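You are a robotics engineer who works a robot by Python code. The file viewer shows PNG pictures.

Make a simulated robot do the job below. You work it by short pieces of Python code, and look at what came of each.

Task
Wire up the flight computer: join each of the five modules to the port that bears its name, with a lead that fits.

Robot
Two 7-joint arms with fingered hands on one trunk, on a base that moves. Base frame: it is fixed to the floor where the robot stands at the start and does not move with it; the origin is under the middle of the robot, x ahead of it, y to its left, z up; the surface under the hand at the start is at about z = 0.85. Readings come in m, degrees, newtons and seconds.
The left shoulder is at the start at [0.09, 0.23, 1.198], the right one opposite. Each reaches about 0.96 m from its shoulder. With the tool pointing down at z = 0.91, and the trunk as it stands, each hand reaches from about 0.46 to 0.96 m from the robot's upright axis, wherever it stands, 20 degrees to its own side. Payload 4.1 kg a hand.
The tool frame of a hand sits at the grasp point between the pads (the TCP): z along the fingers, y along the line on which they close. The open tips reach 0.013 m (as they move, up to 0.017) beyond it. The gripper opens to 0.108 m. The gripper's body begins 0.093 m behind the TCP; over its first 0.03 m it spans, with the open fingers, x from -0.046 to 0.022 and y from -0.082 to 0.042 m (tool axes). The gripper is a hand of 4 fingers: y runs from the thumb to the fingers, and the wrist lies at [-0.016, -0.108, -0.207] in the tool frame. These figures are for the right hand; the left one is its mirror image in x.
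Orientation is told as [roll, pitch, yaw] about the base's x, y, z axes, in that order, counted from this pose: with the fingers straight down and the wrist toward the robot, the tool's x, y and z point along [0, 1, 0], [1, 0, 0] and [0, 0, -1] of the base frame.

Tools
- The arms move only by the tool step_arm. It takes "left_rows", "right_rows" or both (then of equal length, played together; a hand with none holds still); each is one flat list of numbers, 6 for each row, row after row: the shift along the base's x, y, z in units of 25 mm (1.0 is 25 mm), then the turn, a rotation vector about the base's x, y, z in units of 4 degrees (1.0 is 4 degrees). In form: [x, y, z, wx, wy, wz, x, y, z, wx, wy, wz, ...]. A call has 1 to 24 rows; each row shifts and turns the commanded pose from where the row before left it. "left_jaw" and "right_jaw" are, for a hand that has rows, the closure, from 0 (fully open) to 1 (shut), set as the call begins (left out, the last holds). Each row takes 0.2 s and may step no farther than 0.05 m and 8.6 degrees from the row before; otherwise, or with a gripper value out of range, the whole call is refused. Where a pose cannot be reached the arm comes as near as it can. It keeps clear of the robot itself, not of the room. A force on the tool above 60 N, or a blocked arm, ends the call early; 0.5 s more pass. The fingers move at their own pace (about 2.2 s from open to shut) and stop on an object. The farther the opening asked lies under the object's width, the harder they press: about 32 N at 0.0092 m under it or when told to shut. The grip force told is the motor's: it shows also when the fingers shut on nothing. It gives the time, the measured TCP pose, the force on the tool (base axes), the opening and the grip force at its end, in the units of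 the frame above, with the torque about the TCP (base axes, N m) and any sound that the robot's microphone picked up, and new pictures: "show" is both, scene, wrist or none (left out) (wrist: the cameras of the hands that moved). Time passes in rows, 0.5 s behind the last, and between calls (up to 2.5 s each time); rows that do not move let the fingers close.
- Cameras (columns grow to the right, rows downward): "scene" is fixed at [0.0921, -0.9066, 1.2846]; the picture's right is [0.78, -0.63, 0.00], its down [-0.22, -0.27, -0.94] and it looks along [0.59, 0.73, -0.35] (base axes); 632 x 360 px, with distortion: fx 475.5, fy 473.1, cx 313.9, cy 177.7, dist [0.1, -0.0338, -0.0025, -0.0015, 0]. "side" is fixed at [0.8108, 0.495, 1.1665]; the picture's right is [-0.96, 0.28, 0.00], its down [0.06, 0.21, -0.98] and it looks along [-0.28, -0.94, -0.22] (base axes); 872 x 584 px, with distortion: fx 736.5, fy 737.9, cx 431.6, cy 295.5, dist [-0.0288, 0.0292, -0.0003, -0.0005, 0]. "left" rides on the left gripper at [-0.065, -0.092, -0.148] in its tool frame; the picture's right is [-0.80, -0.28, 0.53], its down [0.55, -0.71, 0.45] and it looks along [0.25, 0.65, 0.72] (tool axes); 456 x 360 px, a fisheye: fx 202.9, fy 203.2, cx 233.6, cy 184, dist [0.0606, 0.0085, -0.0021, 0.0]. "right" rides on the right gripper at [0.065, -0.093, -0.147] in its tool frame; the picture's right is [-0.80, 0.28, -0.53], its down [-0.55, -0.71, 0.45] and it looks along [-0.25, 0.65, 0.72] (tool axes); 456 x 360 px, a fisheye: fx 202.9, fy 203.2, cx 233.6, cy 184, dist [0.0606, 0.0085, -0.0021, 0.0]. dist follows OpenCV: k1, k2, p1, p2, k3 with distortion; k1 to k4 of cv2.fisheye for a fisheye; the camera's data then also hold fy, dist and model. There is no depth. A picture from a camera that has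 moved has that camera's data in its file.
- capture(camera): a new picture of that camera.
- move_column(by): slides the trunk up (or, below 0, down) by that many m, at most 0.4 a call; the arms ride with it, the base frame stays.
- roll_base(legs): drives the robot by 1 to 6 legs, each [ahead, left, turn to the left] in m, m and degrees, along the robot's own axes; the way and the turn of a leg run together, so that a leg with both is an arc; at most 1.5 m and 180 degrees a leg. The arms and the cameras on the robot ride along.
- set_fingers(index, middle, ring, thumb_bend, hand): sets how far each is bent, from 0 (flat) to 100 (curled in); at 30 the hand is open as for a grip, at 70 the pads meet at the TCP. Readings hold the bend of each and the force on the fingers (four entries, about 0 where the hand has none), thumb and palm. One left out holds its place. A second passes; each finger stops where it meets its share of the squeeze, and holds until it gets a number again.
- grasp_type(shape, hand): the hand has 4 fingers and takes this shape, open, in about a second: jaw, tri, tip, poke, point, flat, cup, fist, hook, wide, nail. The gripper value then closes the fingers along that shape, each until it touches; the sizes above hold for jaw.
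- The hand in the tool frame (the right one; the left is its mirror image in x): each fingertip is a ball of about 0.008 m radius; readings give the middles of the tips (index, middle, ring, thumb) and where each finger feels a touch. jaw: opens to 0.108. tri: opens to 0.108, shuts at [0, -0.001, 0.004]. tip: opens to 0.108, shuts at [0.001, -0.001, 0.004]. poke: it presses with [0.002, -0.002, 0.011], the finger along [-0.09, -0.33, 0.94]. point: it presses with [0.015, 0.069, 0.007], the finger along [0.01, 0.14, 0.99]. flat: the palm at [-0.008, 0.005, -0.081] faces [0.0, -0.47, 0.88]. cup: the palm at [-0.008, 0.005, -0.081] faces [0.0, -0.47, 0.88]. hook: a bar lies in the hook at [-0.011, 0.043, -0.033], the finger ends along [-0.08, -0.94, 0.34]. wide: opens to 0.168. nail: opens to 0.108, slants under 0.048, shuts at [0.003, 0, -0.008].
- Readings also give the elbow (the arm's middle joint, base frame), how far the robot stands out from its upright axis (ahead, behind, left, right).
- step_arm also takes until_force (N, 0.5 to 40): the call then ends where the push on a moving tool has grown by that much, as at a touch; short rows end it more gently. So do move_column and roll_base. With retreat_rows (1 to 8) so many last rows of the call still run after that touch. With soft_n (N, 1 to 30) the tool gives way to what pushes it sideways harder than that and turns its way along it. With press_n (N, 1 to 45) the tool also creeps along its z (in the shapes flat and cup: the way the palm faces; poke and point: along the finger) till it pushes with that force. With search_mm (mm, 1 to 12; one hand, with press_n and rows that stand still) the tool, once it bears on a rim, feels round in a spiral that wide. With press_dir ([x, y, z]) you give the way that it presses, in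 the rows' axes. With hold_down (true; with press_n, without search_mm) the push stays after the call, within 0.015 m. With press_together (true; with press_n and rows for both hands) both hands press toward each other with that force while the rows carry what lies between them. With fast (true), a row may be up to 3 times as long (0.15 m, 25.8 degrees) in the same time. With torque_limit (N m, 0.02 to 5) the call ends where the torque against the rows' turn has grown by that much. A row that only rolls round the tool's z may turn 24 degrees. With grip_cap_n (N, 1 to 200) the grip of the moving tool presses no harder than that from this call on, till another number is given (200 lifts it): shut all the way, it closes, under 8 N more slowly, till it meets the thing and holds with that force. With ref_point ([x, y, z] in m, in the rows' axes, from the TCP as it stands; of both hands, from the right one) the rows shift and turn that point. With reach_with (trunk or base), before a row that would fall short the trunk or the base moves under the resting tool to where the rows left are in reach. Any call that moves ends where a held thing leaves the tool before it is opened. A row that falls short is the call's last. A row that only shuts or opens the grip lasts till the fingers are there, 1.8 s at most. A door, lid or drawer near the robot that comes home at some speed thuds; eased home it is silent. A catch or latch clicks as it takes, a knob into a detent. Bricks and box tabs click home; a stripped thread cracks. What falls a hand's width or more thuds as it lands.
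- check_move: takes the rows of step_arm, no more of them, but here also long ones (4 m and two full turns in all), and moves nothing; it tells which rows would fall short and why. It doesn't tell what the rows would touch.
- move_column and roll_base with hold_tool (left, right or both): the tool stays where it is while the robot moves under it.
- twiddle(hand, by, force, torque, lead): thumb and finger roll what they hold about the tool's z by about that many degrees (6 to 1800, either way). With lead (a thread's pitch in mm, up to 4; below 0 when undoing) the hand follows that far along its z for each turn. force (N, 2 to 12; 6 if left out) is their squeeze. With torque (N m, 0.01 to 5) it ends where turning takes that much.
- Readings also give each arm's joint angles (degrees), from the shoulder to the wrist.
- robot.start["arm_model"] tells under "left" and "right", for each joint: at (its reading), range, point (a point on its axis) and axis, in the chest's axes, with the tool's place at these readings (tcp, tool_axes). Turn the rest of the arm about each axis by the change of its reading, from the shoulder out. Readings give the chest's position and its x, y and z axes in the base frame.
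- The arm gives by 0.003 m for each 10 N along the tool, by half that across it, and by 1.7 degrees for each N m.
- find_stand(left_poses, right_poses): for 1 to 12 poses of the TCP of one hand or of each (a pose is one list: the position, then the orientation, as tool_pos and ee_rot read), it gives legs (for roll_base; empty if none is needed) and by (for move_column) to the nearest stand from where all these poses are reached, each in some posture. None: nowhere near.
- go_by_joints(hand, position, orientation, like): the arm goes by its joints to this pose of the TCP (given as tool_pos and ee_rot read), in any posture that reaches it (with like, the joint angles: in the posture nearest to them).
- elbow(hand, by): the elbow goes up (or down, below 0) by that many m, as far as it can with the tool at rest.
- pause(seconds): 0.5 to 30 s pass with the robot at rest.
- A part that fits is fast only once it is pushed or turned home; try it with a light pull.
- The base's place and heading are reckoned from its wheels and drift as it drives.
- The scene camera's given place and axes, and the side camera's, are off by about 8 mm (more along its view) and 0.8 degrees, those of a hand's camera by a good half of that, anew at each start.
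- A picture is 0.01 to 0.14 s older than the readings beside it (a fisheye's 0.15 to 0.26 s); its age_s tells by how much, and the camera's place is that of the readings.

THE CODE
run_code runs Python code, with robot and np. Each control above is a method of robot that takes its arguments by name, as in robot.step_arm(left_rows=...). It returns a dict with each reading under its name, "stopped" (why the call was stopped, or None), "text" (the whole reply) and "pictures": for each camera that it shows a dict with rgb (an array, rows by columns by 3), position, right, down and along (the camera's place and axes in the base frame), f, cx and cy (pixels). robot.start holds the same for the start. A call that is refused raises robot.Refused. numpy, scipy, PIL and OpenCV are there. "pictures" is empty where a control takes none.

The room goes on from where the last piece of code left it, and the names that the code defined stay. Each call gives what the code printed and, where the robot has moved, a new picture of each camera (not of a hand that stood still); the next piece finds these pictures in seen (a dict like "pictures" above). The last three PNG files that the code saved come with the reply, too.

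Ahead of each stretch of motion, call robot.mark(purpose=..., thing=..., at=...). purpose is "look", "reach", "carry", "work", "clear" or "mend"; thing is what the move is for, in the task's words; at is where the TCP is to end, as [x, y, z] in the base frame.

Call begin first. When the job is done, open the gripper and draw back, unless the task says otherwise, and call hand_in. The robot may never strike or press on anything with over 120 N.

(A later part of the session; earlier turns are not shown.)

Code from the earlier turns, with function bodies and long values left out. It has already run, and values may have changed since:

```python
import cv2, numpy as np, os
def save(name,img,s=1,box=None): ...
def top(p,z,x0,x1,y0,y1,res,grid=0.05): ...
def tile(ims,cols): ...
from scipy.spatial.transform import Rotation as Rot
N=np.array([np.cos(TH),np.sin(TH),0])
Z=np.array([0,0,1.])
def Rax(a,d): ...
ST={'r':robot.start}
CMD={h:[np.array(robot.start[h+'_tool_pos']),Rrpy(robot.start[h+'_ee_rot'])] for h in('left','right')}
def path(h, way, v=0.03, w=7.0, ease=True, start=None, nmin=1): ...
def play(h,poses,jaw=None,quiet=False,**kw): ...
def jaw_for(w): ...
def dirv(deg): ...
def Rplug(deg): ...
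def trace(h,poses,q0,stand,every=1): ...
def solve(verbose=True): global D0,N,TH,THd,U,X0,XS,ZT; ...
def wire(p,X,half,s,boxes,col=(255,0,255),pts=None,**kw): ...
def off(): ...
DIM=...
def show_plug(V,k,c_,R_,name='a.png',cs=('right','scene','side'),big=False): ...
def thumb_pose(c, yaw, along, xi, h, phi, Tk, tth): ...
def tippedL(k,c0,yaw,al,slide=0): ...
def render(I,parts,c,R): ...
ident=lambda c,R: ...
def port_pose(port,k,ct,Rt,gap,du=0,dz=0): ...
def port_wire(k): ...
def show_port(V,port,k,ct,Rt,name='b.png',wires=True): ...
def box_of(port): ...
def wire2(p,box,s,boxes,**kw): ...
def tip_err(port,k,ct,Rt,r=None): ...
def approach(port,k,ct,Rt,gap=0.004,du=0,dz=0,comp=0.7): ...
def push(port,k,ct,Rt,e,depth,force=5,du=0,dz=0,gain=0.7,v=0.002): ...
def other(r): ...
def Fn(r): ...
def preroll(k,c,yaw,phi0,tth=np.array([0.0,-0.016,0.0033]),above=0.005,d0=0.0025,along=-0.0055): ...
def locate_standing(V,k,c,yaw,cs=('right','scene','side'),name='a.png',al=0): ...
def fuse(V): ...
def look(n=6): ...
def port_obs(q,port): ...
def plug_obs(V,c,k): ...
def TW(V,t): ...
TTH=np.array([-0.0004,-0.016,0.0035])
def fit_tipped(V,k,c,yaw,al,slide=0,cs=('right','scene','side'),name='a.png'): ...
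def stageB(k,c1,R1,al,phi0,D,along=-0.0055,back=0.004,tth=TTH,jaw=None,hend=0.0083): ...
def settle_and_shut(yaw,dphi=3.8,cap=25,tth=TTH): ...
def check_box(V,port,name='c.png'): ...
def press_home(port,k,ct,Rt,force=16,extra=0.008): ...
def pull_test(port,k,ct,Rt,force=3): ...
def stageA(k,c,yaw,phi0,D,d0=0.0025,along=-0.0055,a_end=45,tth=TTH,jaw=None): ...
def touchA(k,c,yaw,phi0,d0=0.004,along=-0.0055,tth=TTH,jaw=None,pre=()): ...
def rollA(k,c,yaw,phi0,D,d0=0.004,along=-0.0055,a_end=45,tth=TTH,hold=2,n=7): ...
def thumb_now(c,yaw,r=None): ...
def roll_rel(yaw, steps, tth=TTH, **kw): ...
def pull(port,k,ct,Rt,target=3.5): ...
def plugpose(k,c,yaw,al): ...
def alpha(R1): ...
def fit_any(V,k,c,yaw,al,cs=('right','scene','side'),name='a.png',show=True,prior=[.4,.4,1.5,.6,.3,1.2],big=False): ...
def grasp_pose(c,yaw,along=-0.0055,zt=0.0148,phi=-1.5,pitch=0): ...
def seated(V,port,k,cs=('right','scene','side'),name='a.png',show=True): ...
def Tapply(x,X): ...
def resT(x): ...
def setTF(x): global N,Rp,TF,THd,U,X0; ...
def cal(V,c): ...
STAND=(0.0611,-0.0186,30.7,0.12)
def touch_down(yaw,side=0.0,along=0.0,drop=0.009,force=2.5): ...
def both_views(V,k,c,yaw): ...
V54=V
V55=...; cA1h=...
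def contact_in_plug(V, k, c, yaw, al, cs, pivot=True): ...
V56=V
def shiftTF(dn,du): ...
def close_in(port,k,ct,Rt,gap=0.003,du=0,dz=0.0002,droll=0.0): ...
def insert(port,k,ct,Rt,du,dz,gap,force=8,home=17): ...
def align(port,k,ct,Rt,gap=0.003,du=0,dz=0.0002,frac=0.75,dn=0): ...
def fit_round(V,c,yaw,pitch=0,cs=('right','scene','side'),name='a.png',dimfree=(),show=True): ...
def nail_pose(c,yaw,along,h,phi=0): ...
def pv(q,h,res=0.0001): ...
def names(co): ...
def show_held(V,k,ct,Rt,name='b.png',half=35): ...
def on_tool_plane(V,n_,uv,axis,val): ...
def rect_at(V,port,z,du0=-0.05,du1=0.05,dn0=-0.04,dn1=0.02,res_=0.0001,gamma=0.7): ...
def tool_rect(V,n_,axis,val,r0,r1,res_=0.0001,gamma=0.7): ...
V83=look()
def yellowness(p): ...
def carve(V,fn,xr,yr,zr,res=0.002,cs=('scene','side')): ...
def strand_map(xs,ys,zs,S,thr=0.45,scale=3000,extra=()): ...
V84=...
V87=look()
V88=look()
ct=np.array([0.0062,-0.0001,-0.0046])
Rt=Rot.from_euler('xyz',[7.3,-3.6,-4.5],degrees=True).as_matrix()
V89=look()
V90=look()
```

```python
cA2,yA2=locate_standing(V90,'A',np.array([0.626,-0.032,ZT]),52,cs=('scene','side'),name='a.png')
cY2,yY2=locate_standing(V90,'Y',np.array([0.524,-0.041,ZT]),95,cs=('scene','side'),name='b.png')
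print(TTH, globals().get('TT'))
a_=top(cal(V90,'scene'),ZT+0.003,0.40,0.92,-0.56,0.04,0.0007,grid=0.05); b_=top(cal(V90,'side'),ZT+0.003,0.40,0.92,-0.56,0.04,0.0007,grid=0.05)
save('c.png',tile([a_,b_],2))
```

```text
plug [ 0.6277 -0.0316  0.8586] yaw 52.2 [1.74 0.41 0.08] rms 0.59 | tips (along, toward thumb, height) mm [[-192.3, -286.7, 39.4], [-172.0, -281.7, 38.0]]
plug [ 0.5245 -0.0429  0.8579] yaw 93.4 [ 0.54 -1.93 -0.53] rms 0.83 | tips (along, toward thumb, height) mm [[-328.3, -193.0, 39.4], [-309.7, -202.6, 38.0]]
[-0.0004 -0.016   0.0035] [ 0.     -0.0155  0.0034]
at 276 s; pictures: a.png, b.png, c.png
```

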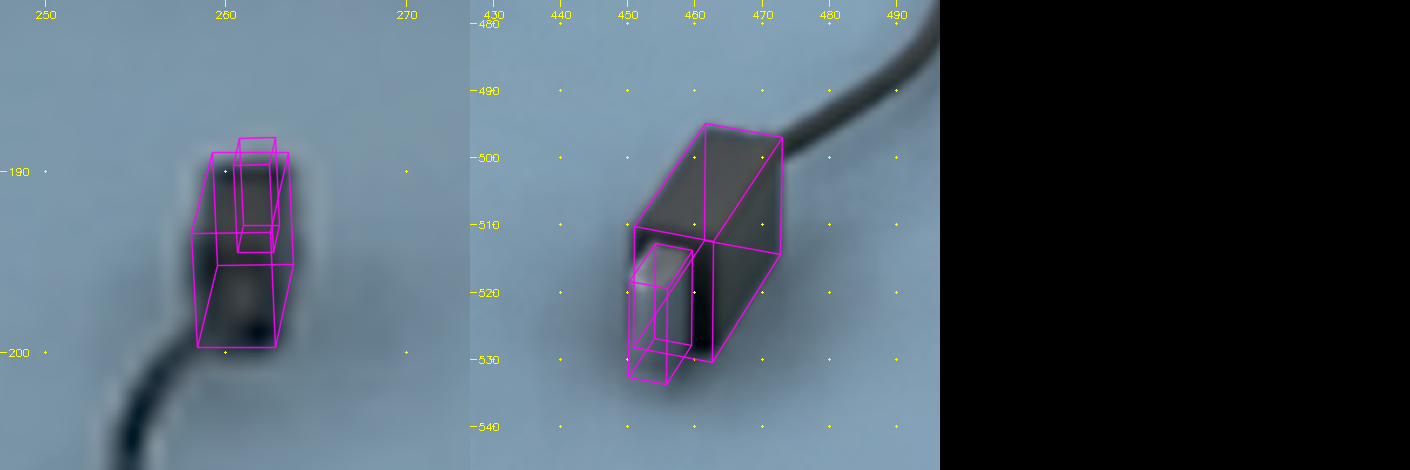

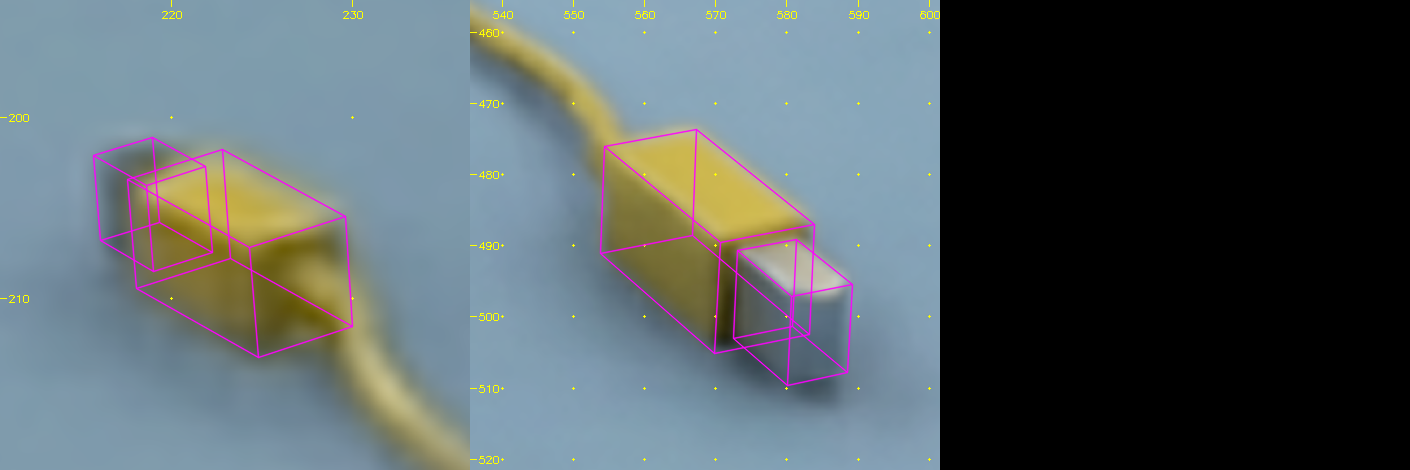

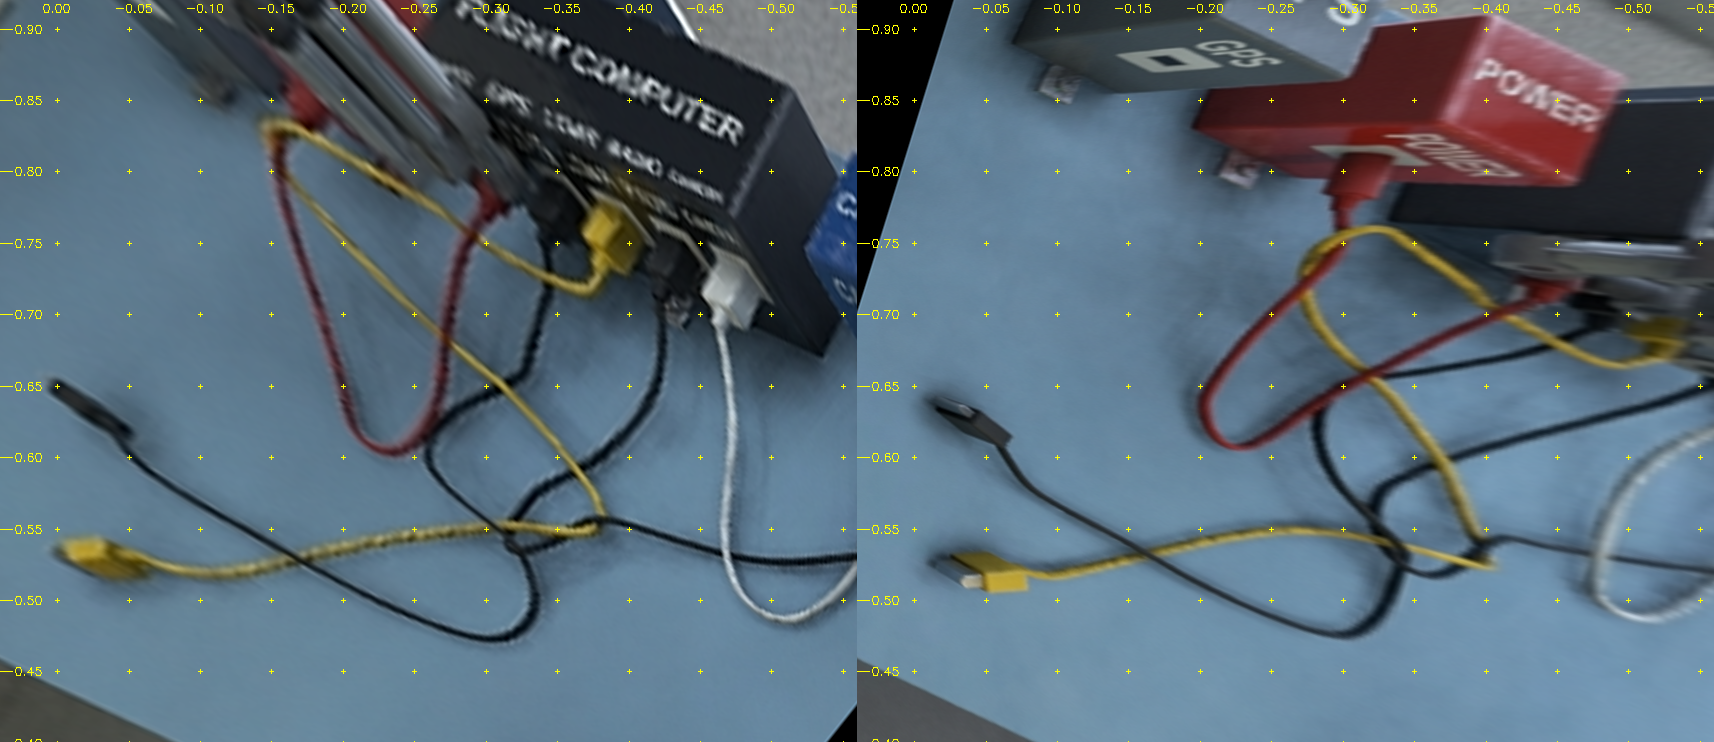

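```python
Xc=np.array([0.54,-0.345,ZT+0.006]); ims=[]
for V_,n_,hh_ in ((V90,'scene',55),(V90,'side',55),(V84,'right',55),(V88,'right',55),(V87,'right',55),(V83,'right',55)):
    qq=cal(V_,n_); pxmm=qq['f']/np.linalg.norm(qq['position']-Xc)/1000; h_=int(round(hh_*pxmm)); s_=600/(2*h_)
    ims.append(wire(qq,Xc,h_,s_,[],gamma=0.6))
save('a.png',tile(ims,3))
```

```text
at 276 s; pictures: a.png
```

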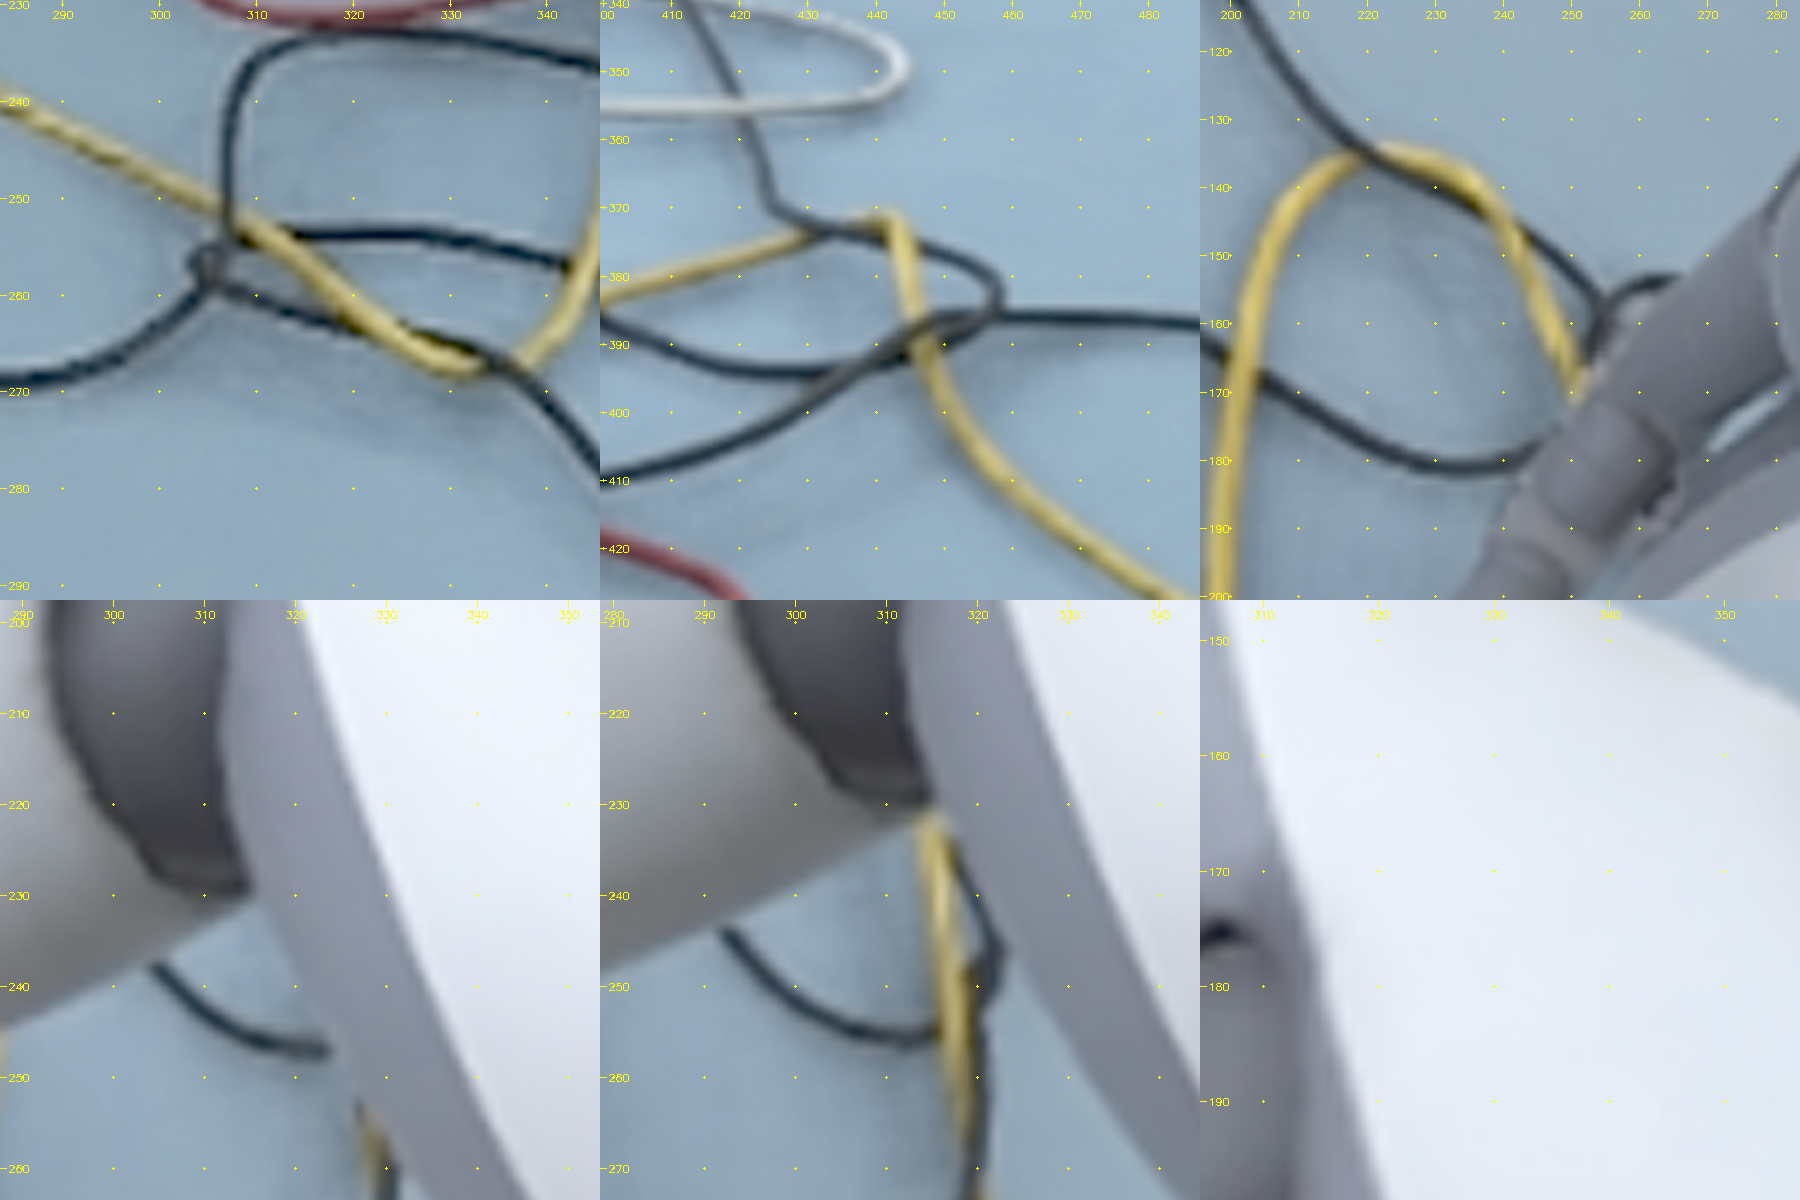

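```python
import linecache
ks=sorted([k for k in linecache.cache if k.startswith('code')],key=lambda s:int(s[4:]))
print(ks[0],ks[-1],len(ks))
sel=[k for k in ks if any(w in ''.join(linecache.cache[k][2]) for w in('roll_rel(','stageB(','touch_down(','settle_and_shut(','thumb_pose(','preroll('))]
print(sel)
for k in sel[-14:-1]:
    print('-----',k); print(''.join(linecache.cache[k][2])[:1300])
```

```text
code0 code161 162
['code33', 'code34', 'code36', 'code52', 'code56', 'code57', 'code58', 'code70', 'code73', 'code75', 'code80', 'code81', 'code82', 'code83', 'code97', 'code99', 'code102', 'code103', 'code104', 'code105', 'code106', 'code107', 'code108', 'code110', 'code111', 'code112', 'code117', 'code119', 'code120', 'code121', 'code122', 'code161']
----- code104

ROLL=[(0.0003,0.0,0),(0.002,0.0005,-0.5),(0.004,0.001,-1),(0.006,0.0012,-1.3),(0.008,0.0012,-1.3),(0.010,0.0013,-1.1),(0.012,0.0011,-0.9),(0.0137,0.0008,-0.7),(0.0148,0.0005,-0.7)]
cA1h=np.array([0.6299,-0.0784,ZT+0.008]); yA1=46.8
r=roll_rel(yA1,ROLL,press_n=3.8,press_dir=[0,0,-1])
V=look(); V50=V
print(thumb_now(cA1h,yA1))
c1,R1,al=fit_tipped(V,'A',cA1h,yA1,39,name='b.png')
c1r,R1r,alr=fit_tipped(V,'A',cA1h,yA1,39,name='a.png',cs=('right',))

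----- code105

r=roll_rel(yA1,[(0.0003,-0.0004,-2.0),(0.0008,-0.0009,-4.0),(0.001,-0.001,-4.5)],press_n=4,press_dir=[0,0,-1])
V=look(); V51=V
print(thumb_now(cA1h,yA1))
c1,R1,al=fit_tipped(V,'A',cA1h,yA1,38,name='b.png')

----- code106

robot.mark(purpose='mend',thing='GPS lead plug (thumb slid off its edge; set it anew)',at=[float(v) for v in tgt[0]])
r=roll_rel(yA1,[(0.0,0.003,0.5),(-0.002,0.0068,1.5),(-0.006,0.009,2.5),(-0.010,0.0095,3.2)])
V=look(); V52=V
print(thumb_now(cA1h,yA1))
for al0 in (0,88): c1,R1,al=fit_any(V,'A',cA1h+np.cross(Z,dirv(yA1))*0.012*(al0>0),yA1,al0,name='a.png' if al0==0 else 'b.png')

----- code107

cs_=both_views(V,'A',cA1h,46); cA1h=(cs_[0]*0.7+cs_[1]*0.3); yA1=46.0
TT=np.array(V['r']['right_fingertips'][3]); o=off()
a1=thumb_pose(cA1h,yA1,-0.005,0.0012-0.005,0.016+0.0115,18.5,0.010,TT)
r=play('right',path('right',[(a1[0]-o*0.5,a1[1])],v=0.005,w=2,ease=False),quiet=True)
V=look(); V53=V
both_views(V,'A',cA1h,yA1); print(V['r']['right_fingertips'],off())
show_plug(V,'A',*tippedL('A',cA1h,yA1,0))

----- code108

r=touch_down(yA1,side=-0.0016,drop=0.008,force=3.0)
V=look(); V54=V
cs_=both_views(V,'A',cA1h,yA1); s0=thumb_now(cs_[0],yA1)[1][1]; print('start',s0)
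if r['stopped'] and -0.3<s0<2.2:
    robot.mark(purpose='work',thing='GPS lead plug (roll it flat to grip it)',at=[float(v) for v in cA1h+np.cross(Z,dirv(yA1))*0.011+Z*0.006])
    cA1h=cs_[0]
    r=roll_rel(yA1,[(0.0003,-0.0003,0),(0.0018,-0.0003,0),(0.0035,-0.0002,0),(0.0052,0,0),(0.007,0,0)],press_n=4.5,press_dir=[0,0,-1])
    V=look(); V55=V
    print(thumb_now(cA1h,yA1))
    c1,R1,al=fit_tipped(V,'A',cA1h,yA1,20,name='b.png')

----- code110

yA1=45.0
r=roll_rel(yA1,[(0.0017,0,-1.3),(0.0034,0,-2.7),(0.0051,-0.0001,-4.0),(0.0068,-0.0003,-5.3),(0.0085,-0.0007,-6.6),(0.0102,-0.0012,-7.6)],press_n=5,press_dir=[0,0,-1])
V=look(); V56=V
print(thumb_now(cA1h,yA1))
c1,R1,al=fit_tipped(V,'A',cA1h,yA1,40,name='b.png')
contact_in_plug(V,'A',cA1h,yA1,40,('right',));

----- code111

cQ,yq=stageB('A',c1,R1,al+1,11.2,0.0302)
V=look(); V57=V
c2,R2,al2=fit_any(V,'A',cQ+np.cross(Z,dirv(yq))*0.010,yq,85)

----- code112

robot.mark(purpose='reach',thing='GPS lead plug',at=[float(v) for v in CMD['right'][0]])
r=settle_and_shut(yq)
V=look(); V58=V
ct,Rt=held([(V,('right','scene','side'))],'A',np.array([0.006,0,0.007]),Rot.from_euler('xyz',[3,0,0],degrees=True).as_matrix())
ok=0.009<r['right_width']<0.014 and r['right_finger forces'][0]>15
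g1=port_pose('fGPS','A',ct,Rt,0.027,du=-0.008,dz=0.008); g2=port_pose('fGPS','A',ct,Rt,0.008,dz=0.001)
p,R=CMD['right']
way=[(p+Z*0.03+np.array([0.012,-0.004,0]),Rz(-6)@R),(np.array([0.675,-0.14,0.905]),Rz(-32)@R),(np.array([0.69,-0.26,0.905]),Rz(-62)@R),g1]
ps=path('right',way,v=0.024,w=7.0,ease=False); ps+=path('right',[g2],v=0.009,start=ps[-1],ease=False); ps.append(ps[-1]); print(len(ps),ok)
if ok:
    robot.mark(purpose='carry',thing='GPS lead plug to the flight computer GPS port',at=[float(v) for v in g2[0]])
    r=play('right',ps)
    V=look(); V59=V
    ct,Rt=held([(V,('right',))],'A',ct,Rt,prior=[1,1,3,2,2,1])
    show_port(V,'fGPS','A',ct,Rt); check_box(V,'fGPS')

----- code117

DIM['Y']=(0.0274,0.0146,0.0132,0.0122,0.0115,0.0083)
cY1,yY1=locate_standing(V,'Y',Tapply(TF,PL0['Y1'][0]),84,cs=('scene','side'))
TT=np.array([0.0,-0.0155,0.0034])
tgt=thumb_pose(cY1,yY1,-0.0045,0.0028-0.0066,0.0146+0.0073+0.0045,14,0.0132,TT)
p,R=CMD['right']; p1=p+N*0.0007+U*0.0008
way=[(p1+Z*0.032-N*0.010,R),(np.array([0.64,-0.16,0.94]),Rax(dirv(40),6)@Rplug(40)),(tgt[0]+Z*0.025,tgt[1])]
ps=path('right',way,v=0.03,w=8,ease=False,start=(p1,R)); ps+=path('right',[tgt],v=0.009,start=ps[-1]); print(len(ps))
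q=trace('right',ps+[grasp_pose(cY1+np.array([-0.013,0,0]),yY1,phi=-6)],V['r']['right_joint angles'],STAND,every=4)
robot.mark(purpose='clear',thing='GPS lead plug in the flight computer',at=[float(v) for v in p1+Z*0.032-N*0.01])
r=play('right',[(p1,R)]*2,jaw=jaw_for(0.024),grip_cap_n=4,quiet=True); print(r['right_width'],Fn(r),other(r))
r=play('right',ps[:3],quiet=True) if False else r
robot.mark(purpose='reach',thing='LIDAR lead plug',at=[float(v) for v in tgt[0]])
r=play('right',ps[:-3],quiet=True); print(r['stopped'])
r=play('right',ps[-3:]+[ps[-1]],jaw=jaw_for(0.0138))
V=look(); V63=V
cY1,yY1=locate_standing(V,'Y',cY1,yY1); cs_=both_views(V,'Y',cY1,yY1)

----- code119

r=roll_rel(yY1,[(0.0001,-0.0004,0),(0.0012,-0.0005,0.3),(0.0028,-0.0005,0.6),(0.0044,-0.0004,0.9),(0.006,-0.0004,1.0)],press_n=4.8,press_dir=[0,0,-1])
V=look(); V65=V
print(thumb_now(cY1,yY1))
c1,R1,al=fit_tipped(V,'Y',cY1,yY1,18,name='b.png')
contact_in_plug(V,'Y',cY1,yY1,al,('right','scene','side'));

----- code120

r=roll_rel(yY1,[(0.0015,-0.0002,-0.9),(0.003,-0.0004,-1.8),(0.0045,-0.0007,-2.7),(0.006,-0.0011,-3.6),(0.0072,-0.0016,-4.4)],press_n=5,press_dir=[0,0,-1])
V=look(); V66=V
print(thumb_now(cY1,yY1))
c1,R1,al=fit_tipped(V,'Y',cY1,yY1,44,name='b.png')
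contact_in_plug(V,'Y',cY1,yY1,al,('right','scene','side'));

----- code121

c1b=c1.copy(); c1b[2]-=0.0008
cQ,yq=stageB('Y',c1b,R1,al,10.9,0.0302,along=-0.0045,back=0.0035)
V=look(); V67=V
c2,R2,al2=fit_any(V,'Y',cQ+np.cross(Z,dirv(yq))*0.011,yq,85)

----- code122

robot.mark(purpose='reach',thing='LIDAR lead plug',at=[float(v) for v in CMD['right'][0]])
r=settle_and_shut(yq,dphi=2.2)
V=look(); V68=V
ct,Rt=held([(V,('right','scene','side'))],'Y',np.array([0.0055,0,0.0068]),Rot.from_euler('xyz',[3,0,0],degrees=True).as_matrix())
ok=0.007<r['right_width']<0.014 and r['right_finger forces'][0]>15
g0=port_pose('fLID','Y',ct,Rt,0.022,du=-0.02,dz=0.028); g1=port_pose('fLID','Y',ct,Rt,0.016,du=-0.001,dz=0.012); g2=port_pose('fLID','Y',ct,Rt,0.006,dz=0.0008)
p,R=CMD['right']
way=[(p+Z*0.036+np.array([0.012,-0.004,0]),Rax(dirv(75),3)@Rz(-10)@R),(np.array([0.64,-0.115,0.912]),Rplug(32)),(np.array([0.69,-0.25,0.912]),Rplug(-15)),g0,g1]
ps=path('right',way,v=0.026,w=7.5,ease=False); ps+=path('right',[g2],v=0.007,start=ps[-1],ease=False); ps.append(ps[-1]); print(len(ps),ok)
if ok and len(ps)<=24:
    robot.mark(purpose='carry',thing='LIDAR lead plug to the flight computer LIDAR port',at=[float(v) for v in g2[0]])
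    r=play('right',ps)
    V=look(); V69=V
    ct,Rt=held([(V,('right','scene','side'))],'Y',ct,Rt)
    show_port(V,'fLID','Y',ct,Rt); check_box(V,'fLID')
at 276 s; pictures: none, as the robot has not moved
```

```python
TT=np.array([0.0,-0.0155,0.0034])
tgt=thumb_pose(cA2,yA2,-0.005,0.0010-0.005,0.016+0.0125,18.5,0.010,TT)
p,R=CMD['right']; p1=p+N*0.0016
up1=(p1+Z*0.012-N*0.002,R); up2=(p1+Z*0.05-N*0.022,Rax(N,5)@R)
ps0=path('right',[up1],v=0.007,ease=False,start=(p1,R))+path('right',[up2],v=0.016,start=up1,ease=False)
ps=path('right',[(np.array([0.66,-0.17,0.945]),Rax(dirv(20),8)@Rplug(20)),(tgt[0]+Z*0.028,tgt[1])],v=0.028,w=7.5,ease=False,start=up2); ps+=path('right',[tgt],v=0.009,start=ps[-1]); print(len(ps0),len(ps))
ctx=np.array([0.0055,0,0.007]); Rtx=Rot.from_euler('xyz',[4,0,0],degrees=True).as_matrix()
gq=grasp_pose(cA2+np.cross(Z,dirv(yA2))*0.013,yA2,phi=-6)
g1=port_pose('mGPS','A',ctx,Rtx,0.03,dz=0.01); g2=port_pose('mGPS','A',ctx,Rtx,-0.012)
q_=trace('right',ps0+ps+[gq]+path('right',[(gq[0]+Z*0.035,gq[1]),g1,g2],start=gq),ST['r']['right_joint angles'],STAND,every=3)
```

```text
5 17
0 [ 0.738 -0.35   0.886] [   4.   -7. -120.] [  53.   79.  -86.   74. -101.   95.  -19.] e0 m20 elbow [ 0.31 -0.6   1.28]
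3 [ 0.725 -0.344  0.917] [   4.   -4. -120.] [ 59.  85. -91.  82. -96.  92. -17.] e0 m23 elbow [ 0.3  -0.61  1.31]
6 [ 0.702 -0.292  0.934] [   2.    0. -106.] [  63.   87.  -93.   95. -100.   90.  -19.] e0 m25 elbow [ 0.29 -0.61  1.33]
9 [ 0.677 -0.22   0.941] [  0.   5. -85.] [  67.   85.  -93.  107. -106.   88.  -25.] e0 m27 elbow [ 0.3  -0.6   1.34]
12 [ 0.656 -0.146  0.938] [ -0.  10. -64.] [  70.   81.  -93.  113. -111.   84.  -33.] e0 m31 elbow [ 0.33 -0.59  1.34]
15 [ 0.641 -0.07   0.913] [ -1.  16. -44.] [  70.   74.  -92.  112. -113.   77.  -45.] e0 m32 elbow [ 0.37 -0.57  1.31]
18 [ 0.636 -0.045  0.893] [ -0.  19. -38.] [  68.   71.  -91.  110. -115.   74.  -50.] e0 m34 elbow [ 0.38 -0.56  1.3 ]
21 [ 0.636 -0.045  0.877] [  0.  19. -38.] [  66.   70.  -91.  109. -117.   73.  -50.] e0 m35 elbow [ 0.38 -0.55  1.29]
24 [ 0.619 -0.029  0.9  ] [  0.  -6. -40.] [  82.   52. -109.  115. -122.   94.  -22.] e0 m21 elbow [ 0.48 -0.45  1.31]
27 [ 0.672 -0.043  0.901] [  0.  -5. -60.] [  83.   53. -110.  100. -110.   91.  -20.] e0 m24 elbow [ 0.47 -0.46  1.32]
30 [ 0.724 -0.057  0.901] [  0.  -5. -79.] [  81.   53. -109.   83.  -99.   91.  -22.] e0 m24 elbow [ 0.47 -0.46  1.31]
33 [ 0.776 -0.071  0.902] [  0.  -4. -99.] [  78.   51. -107.   63.  -89.   94.  -24.] e0 m21 elbow [ 0.47 -0.45  1.29]
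36 [ 0.832 -0.089  0.899] [   0.   -4. -115.] [  74.   45. -105.   36.  -83.   99.  -31.] e0 m16 elbow [ 0.49 -0.42  1.25]
at 276 s; pictures: none, as the robot has not moved
```

```python
robot.mark(purpose='clear',thing='red power lead plug in the flight computer',at=[round(float(x),4) for x in up2[0]])
r=play('right',[(p1,R)],quiet=True); print(Fn(r))
r=play('right',[(p1,R)]*2,jaw=jaw_for(0.0165),grip_cap_n=4,quiet=True); print(r['right_width'],Fn(r),r['right_finger forces'],other(r))
if r['right_width']>0.014:
    r=play('right',ps0)
    if not r['stopped']:
        robot.mark(purpose='reach',thing='GPS lead plug',at=[round(float(x),4) for x in tgt[0]])
        r=robot.grasp_type(shape='tip',hand='right'); ST['r']=r; print(r['right_shape'],r['right_width'],r['stopped'])
        r=play('right',ps+[ps[-1]],jaw=jaw_for(0.0136),grip_cap_n=4)
        V91=look()
        cA2,yA2=locate_standing(V91,'A',cA2,yA2); cs_=both_views(V91,'A',cA2,yA2)
        seated(V91,'fPOW','R',cs=('scene','side'),name='c.png')
```

```text
[-0.4  0.4  2.5]
0.0166 [0.  0.6 1.1] [0.1, 0.0, 0.0, 0.1, 0.0, 0.1] []
t 279.9 stopped None | pos [0.7171, -0.3386, 0.9295] nu [0.793  0.0009 0.9295] rot [4.0, -1.9, -119.8] | err mm [-1.8  2.1 -0.4]
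   F [0.5, -0.6, 0.3] T [-0.02, 0.02, 0.01] w 0.0166 grip 0.1 ff [0.0, 0.1, 0.1, 0.0, 0.0, 0.1] tips [[0.0036, 0.016, -0.0074], [-0.009, -0.0043, -0.0509], [-0.0281, -0.007, -0.0603], [0.001, -0.0169, -0.009]] q [40.8, 86.5, -63.8, 87.7, -103.3, 100.8, -16.2]
   extra {"right joints allow a turn about the tool's z of": [180.0, -140.0]}
tip 0.1014 None
t 285.0 stopped None | pos [0.6362, -0.0446, 0.8775] nu [ 0.5946 -0.2306  0.8775] rot [-0.2, 18.4, -37.9] | err mm [-0.2 -0.   0.1]
   F [0.0, 0.0, 0.2] T [0.01, -0.02, -0.01] w 0.0142 grip 0.0 ff [0.0, 0.0, 0.0, 0.1, 0.0, 0.0] tips [[0.0009, 0.0137, 0.0042], [-0.009, -0.0043, -0.0509], [-0.0266, -0.0071, -0.059], [0.0002, -0.0161, 0.0026]] q [48.0, 68.1, -66.1, 111.6, -122.9, 86.0, -55.2]
   extra {"right joints allow a turn about the tool's z of": [260.0, -80.0]}
plug [ 0.628  -0.0316  0.8586] yaw 50.8 [ 0.23 -0.03 -0.47] rms 0.65 | tips (along, toward thumb, height) mm [[-3.3, -26.1, 18.9], [-4.6, 1.7, 29.9]]
('right',) [ 0.6289 -0.0317  0.8586] yaw 51.1 rms 0.73 [[-3.8, -25.3, 18.9], [-5.1, 2.5, 29.9]]
('scene', 'side') [ 0.628  -0.0316  0.8586] yaw 50.8 rms 0.90 [[-3.3, -26.1, 18.9], [-4.6, 1.7, 29.9]]
fPOW gap -0.3 mm u,z [ 0.8 -0. ] angles [0.1 3.1 2.3] rms 0.84 [0.14 0.23 0.12 0.29 0.16]
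at 285 s; pictures: scene, right, side, a.png, c.png
```

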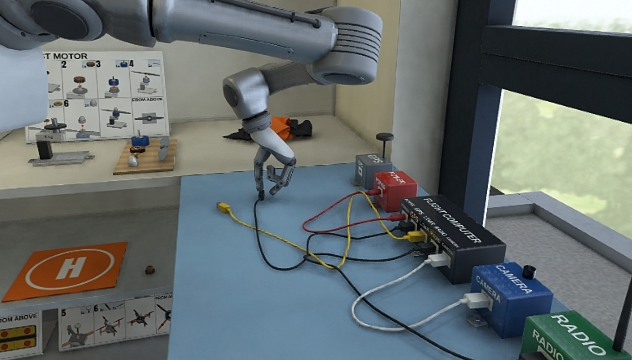

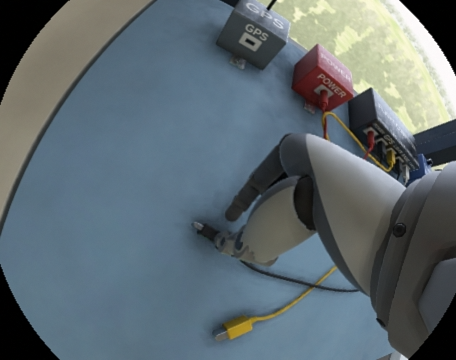

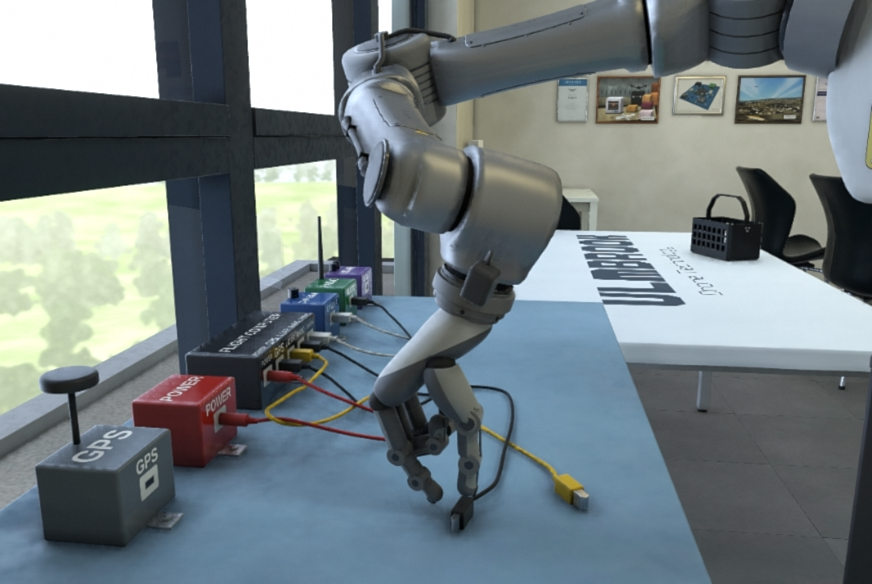

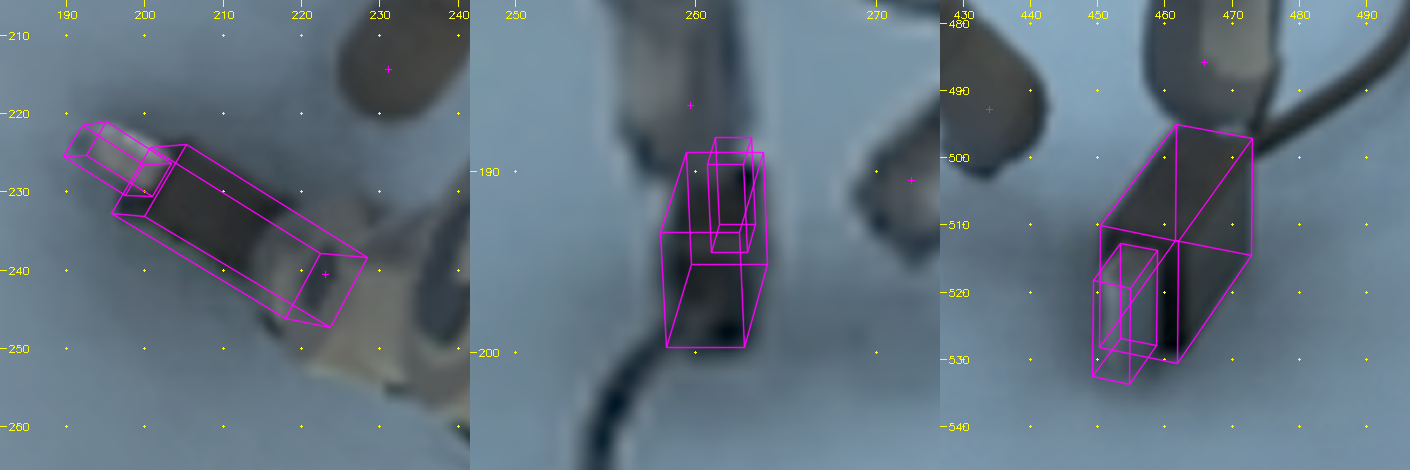

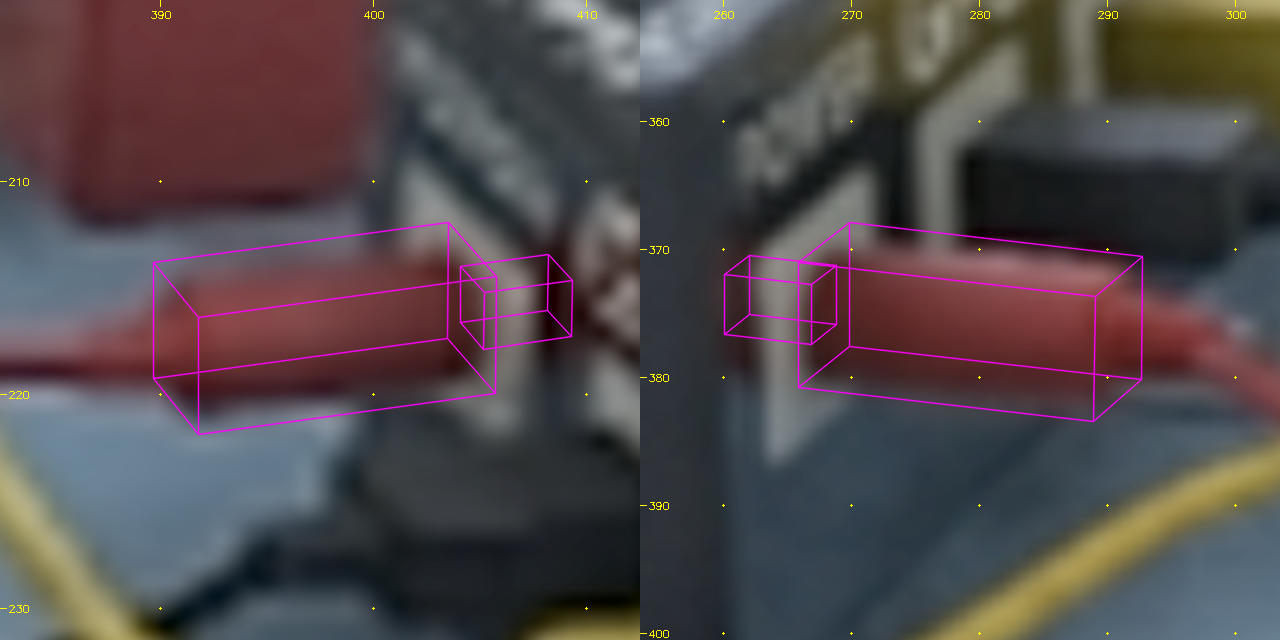

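```python
cA2h=cs_[0].copy(); yA2=51.0
r=touch_down(yA2,side=-0.0016,drop=0.009,force=3.0)
V92=look()
cs_=both_views(V92,'A',cA2h,yA2); s0=thumb_now(cs_[0],yA2)[1][1]; print('start',s0,r['stopped'])
show_plug(V92,'A',*tippedL('A',cs_[0],yA2,0))
```

```text
touch: True F [-0.2, 0.6, 1.8] [0.0, 0.0, 0.0, 0.0, 1.5, 0.0] [None, None, None, [-0.0027, -0.0172, 0.0121]] [0.0009, 0.0137, 0.0042] [0.0002, -0.0161, 0.0026]
('right',) [ 0.6287 -0.0312  0.8586] yaw 50.5 rms 0.77 [[-4.3, -27.0, 13.6], [-5.5, 0.7, 24.6]]
('scene', 'side') [ 0.6281 -0.0312  0.8586] yaw 51.1 rms 0.89 [[-3.9, -27.4, 13.6], [-5.1, 0.3, 24.6]]
start 0.7 stopped in row 6 (right hand): the force on the tool changed by as much as was asked; the commanded pose now lies on the row's line, as far along as the tool got
at 287 s; pictures: scene, right, side, a.png
```

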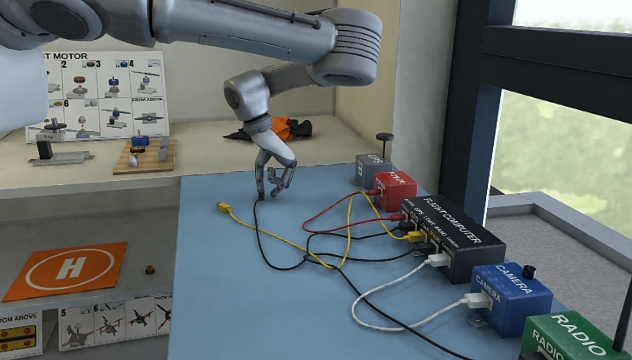

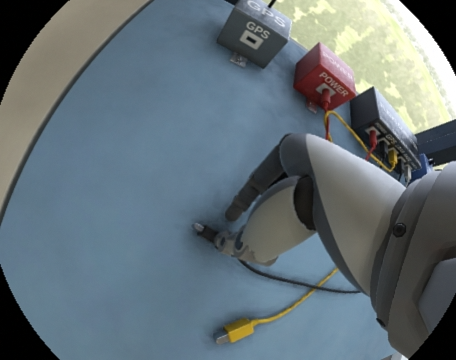

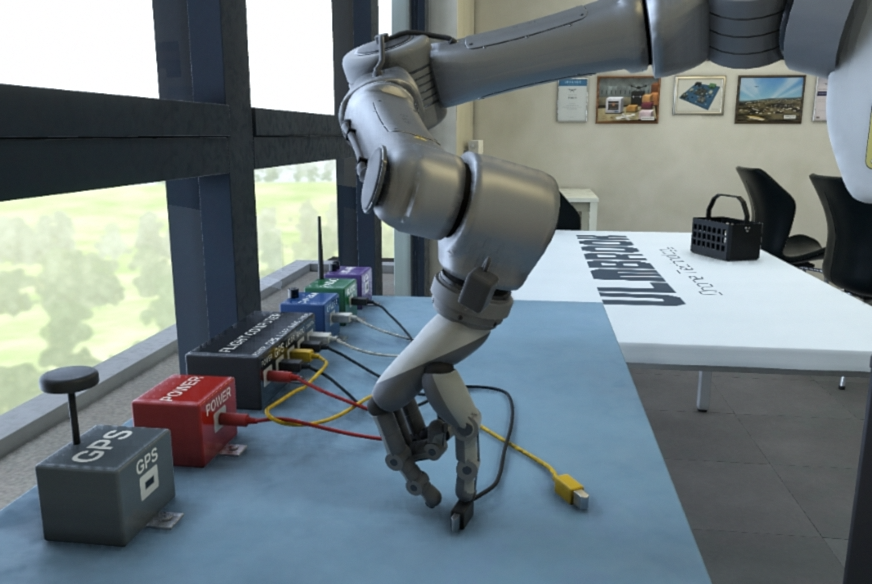

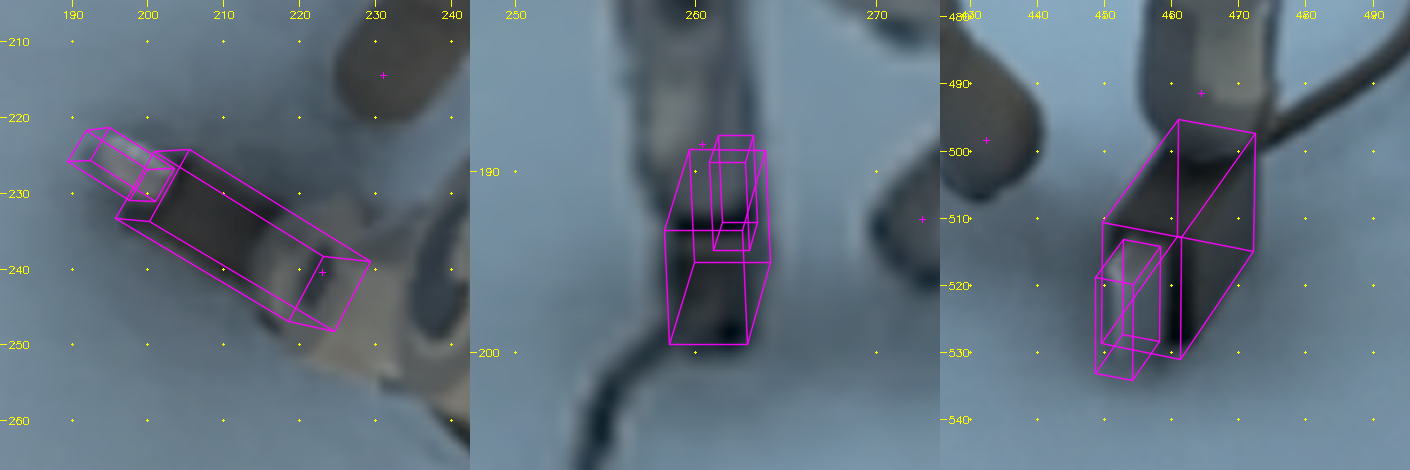

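```python
cA2h=cs_[0].copy(); yA2=50.8
robot.mark(purpose='work',thing='GPS lead plug (roll it flat to grip it)',at=[round(float(v),4) for v in cA2h+np.cross(Z,dirv(yA2))*0.011+Z*0.006])
r=roll_rel(yA2,[(0.0003,-0.0003,0),(0.0018,-0.0003,0),(0.0035,-0.0002,0),(0.0052,0,0),(0.007,0,0)],press_n=4.5,press_dir=[0,0,-1])
V93=look()
print(thumb_now(cA2h,yA2))
c1,R1,al=fit_tipped(V93,'A',cA2h,yA2,20,name='b.png')
contact_in_plug(V93,'A',cA2h,yA2,al,('right','scene','side'))
print('reference run:')
for V_,al_ in ((V54,0),(V55,20),(V56,40)):
    print(thumb_now(cA1h,45.5,V_['r']),V_['r']['right_ee_rot'],V_['r'].get('right_touch'))
    if al_: contact_in_plug(V_,'A',cA1h,45,al_,('right','scene','side'))
```

```text
F [-1.0, -0.6, 3.3] [0.0, 0.0, 0.0, 0.0, 3.4, 0.0] [None, None, None, [0.0, -0.0099, 0.0086]] [0.0009, 0.0137, 0.0042] [0.0004, -0.0134, 0.0022] [-0.2, 18.5, -37.8] None []
[[-4.6, -20.1, 13.9], [-5.7, 4.9, 24.4]]
centre [ 0.6253 -0.0309  0.8587] h 8.0 yaw 48.9 alpha 19.2 pitch(up) -4.0 rms 0.78 tips in plug frame [[-2.3, -2.2, 23.6], [-5.0, 15.8, 3.3]]
('right', 'scene', 'side') alpha 17.8 yaw 49.3 tips [[-3.0, -2.7, 23.7], [-4.8, 15.0, 3.1]] contact [-5.1  7.8  2.1] rms 0.83
reference run:
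[[-4.6, -27.9, 12.4], [-6.1, -0.0, 24.3]] [ -0.0773  18.4923 -44.1959] [None, None, None, [0.0013, -0.0166, 0.0129]]
[[-4.4, -22.4, 12.6], [-5.0, 4.6, 24.8]] [  0.0353  18.5404 -44.1823] [None, None, None, [-0.0015, -0.0122, 0.0081]]
('right', 'scene', 'side') alpha 15.0 yaw 44.8 tips [[-3.9, -3.1, 25.4], [-4.8, 15.7, 2.4]] contact [-6.7  9.7  2.2] rms 0.74
[[-4.1, -11.9, 13.2], [-4.9, 17.6, 20.5]] [ -0.1159  11.1302 -44.1009] [None, None, None, [0.0001, -0.0098, 0.0071]]
('right', 'scene', 'side') alpha 46.2 yaw 48.0 tips [[-4.8, -10.5, 15.3], [-4.3, 15.8, 0.2]] contact [-4.7  9.2  1.4] rms 0.70
at 288 s; pictures: scene, right, side, b.png
```

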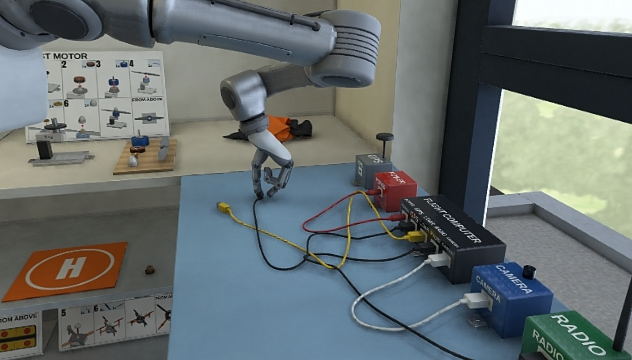

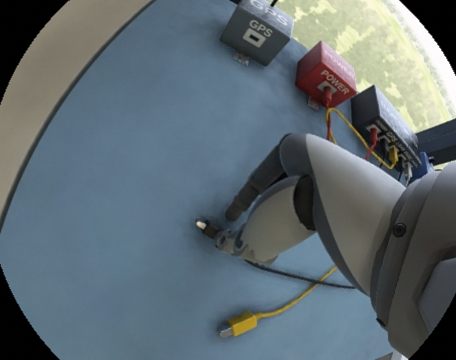

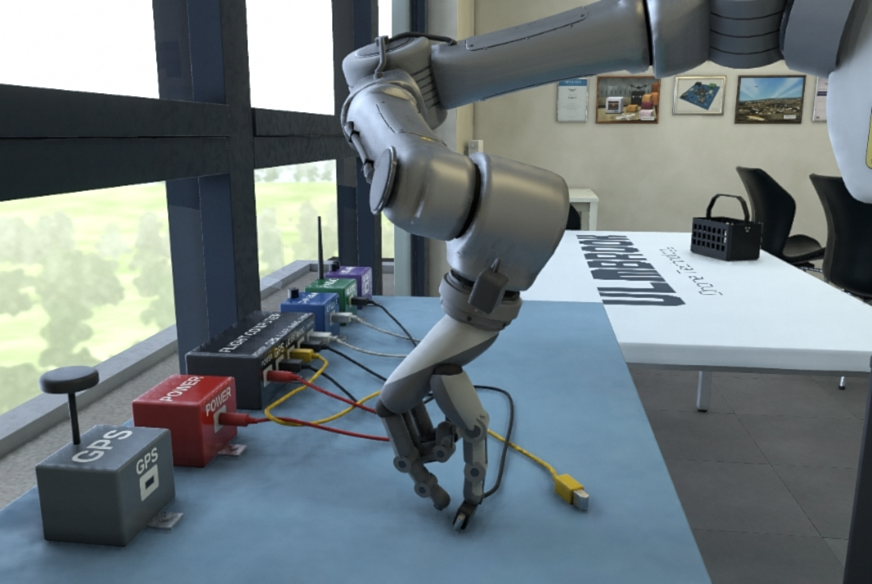

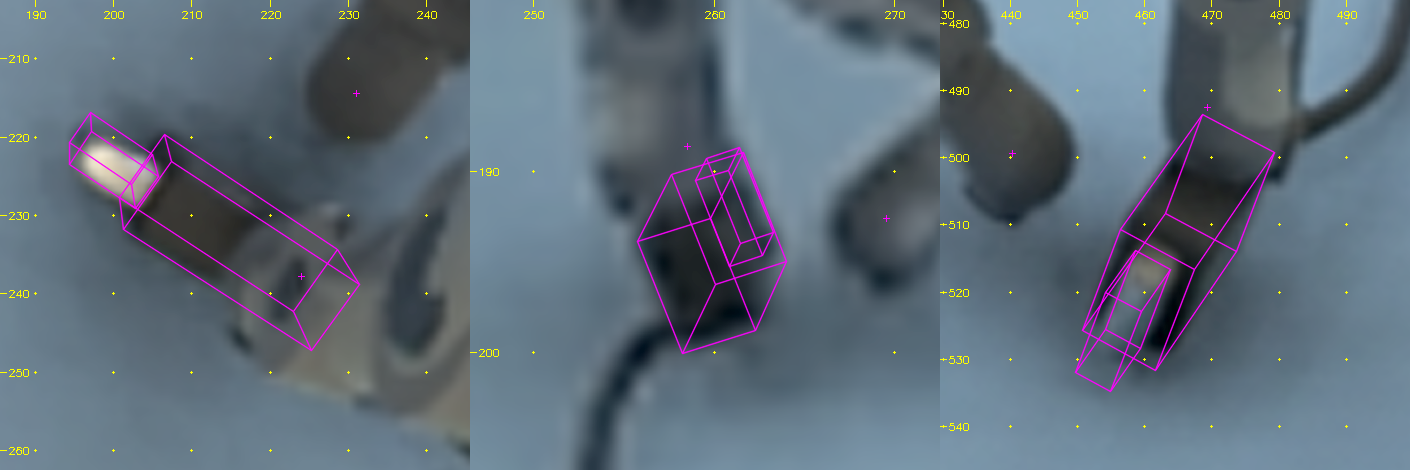

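```python
yA2=50.0
r=roll_rel(yA2,[(0.0016,0,-1.3),(0.0032,0,-2.7),(0.0048,-0.0001,-4.0),(0.0064,-0.0003,-5.3),(0.008,-0.0007,-6.6),(0.0094,-0.0012,-7.5)],press_n=5,press_dir=[0,0,-1])
V94=look()
print(thumb_now(cA2h,yA2))
c1,R1,al=fit_tipped(V94,'A',cA2h,yA2,44,name='b.png')
contact_in_plug(V94,'A',cA2h,yA2,al,('right','scene','side'));
```

```text
F [-1.1, 0.4, 3.0] [0.1, 0.1, 0.1, 0.1, 2.5, 0.0] [None, None, None, [0.0003, -0.0095, 0.0072]] [0.0009, 0.0137, 0.0042] [-0.0001, -0.0168, 0.0034] [-0.3, 11.2, -37.6] None []
[[-4.0, -11.7, 13.8], [-6.2, 18.0, 20.5]]
centre [ 0.6221 -0.0279  0.8596] h 8.9 yaw 50.0 alpha 47.4 pitch(up) -1.9 rms 0.71 tips in plug frame [[-2.4, -10.7, 16.3], [-4.8, 15.7, 1.2]]
('right', 'scene', 'side') alpha 48.7 yaw 50.9 tips [[-2.8, -11.1, 16.1], [-4.6, 15.6, 1.5]] contact [-4.   7.4  1.9] rms 0.72
at 290 s; pictures: scene, right, side, b.png
```

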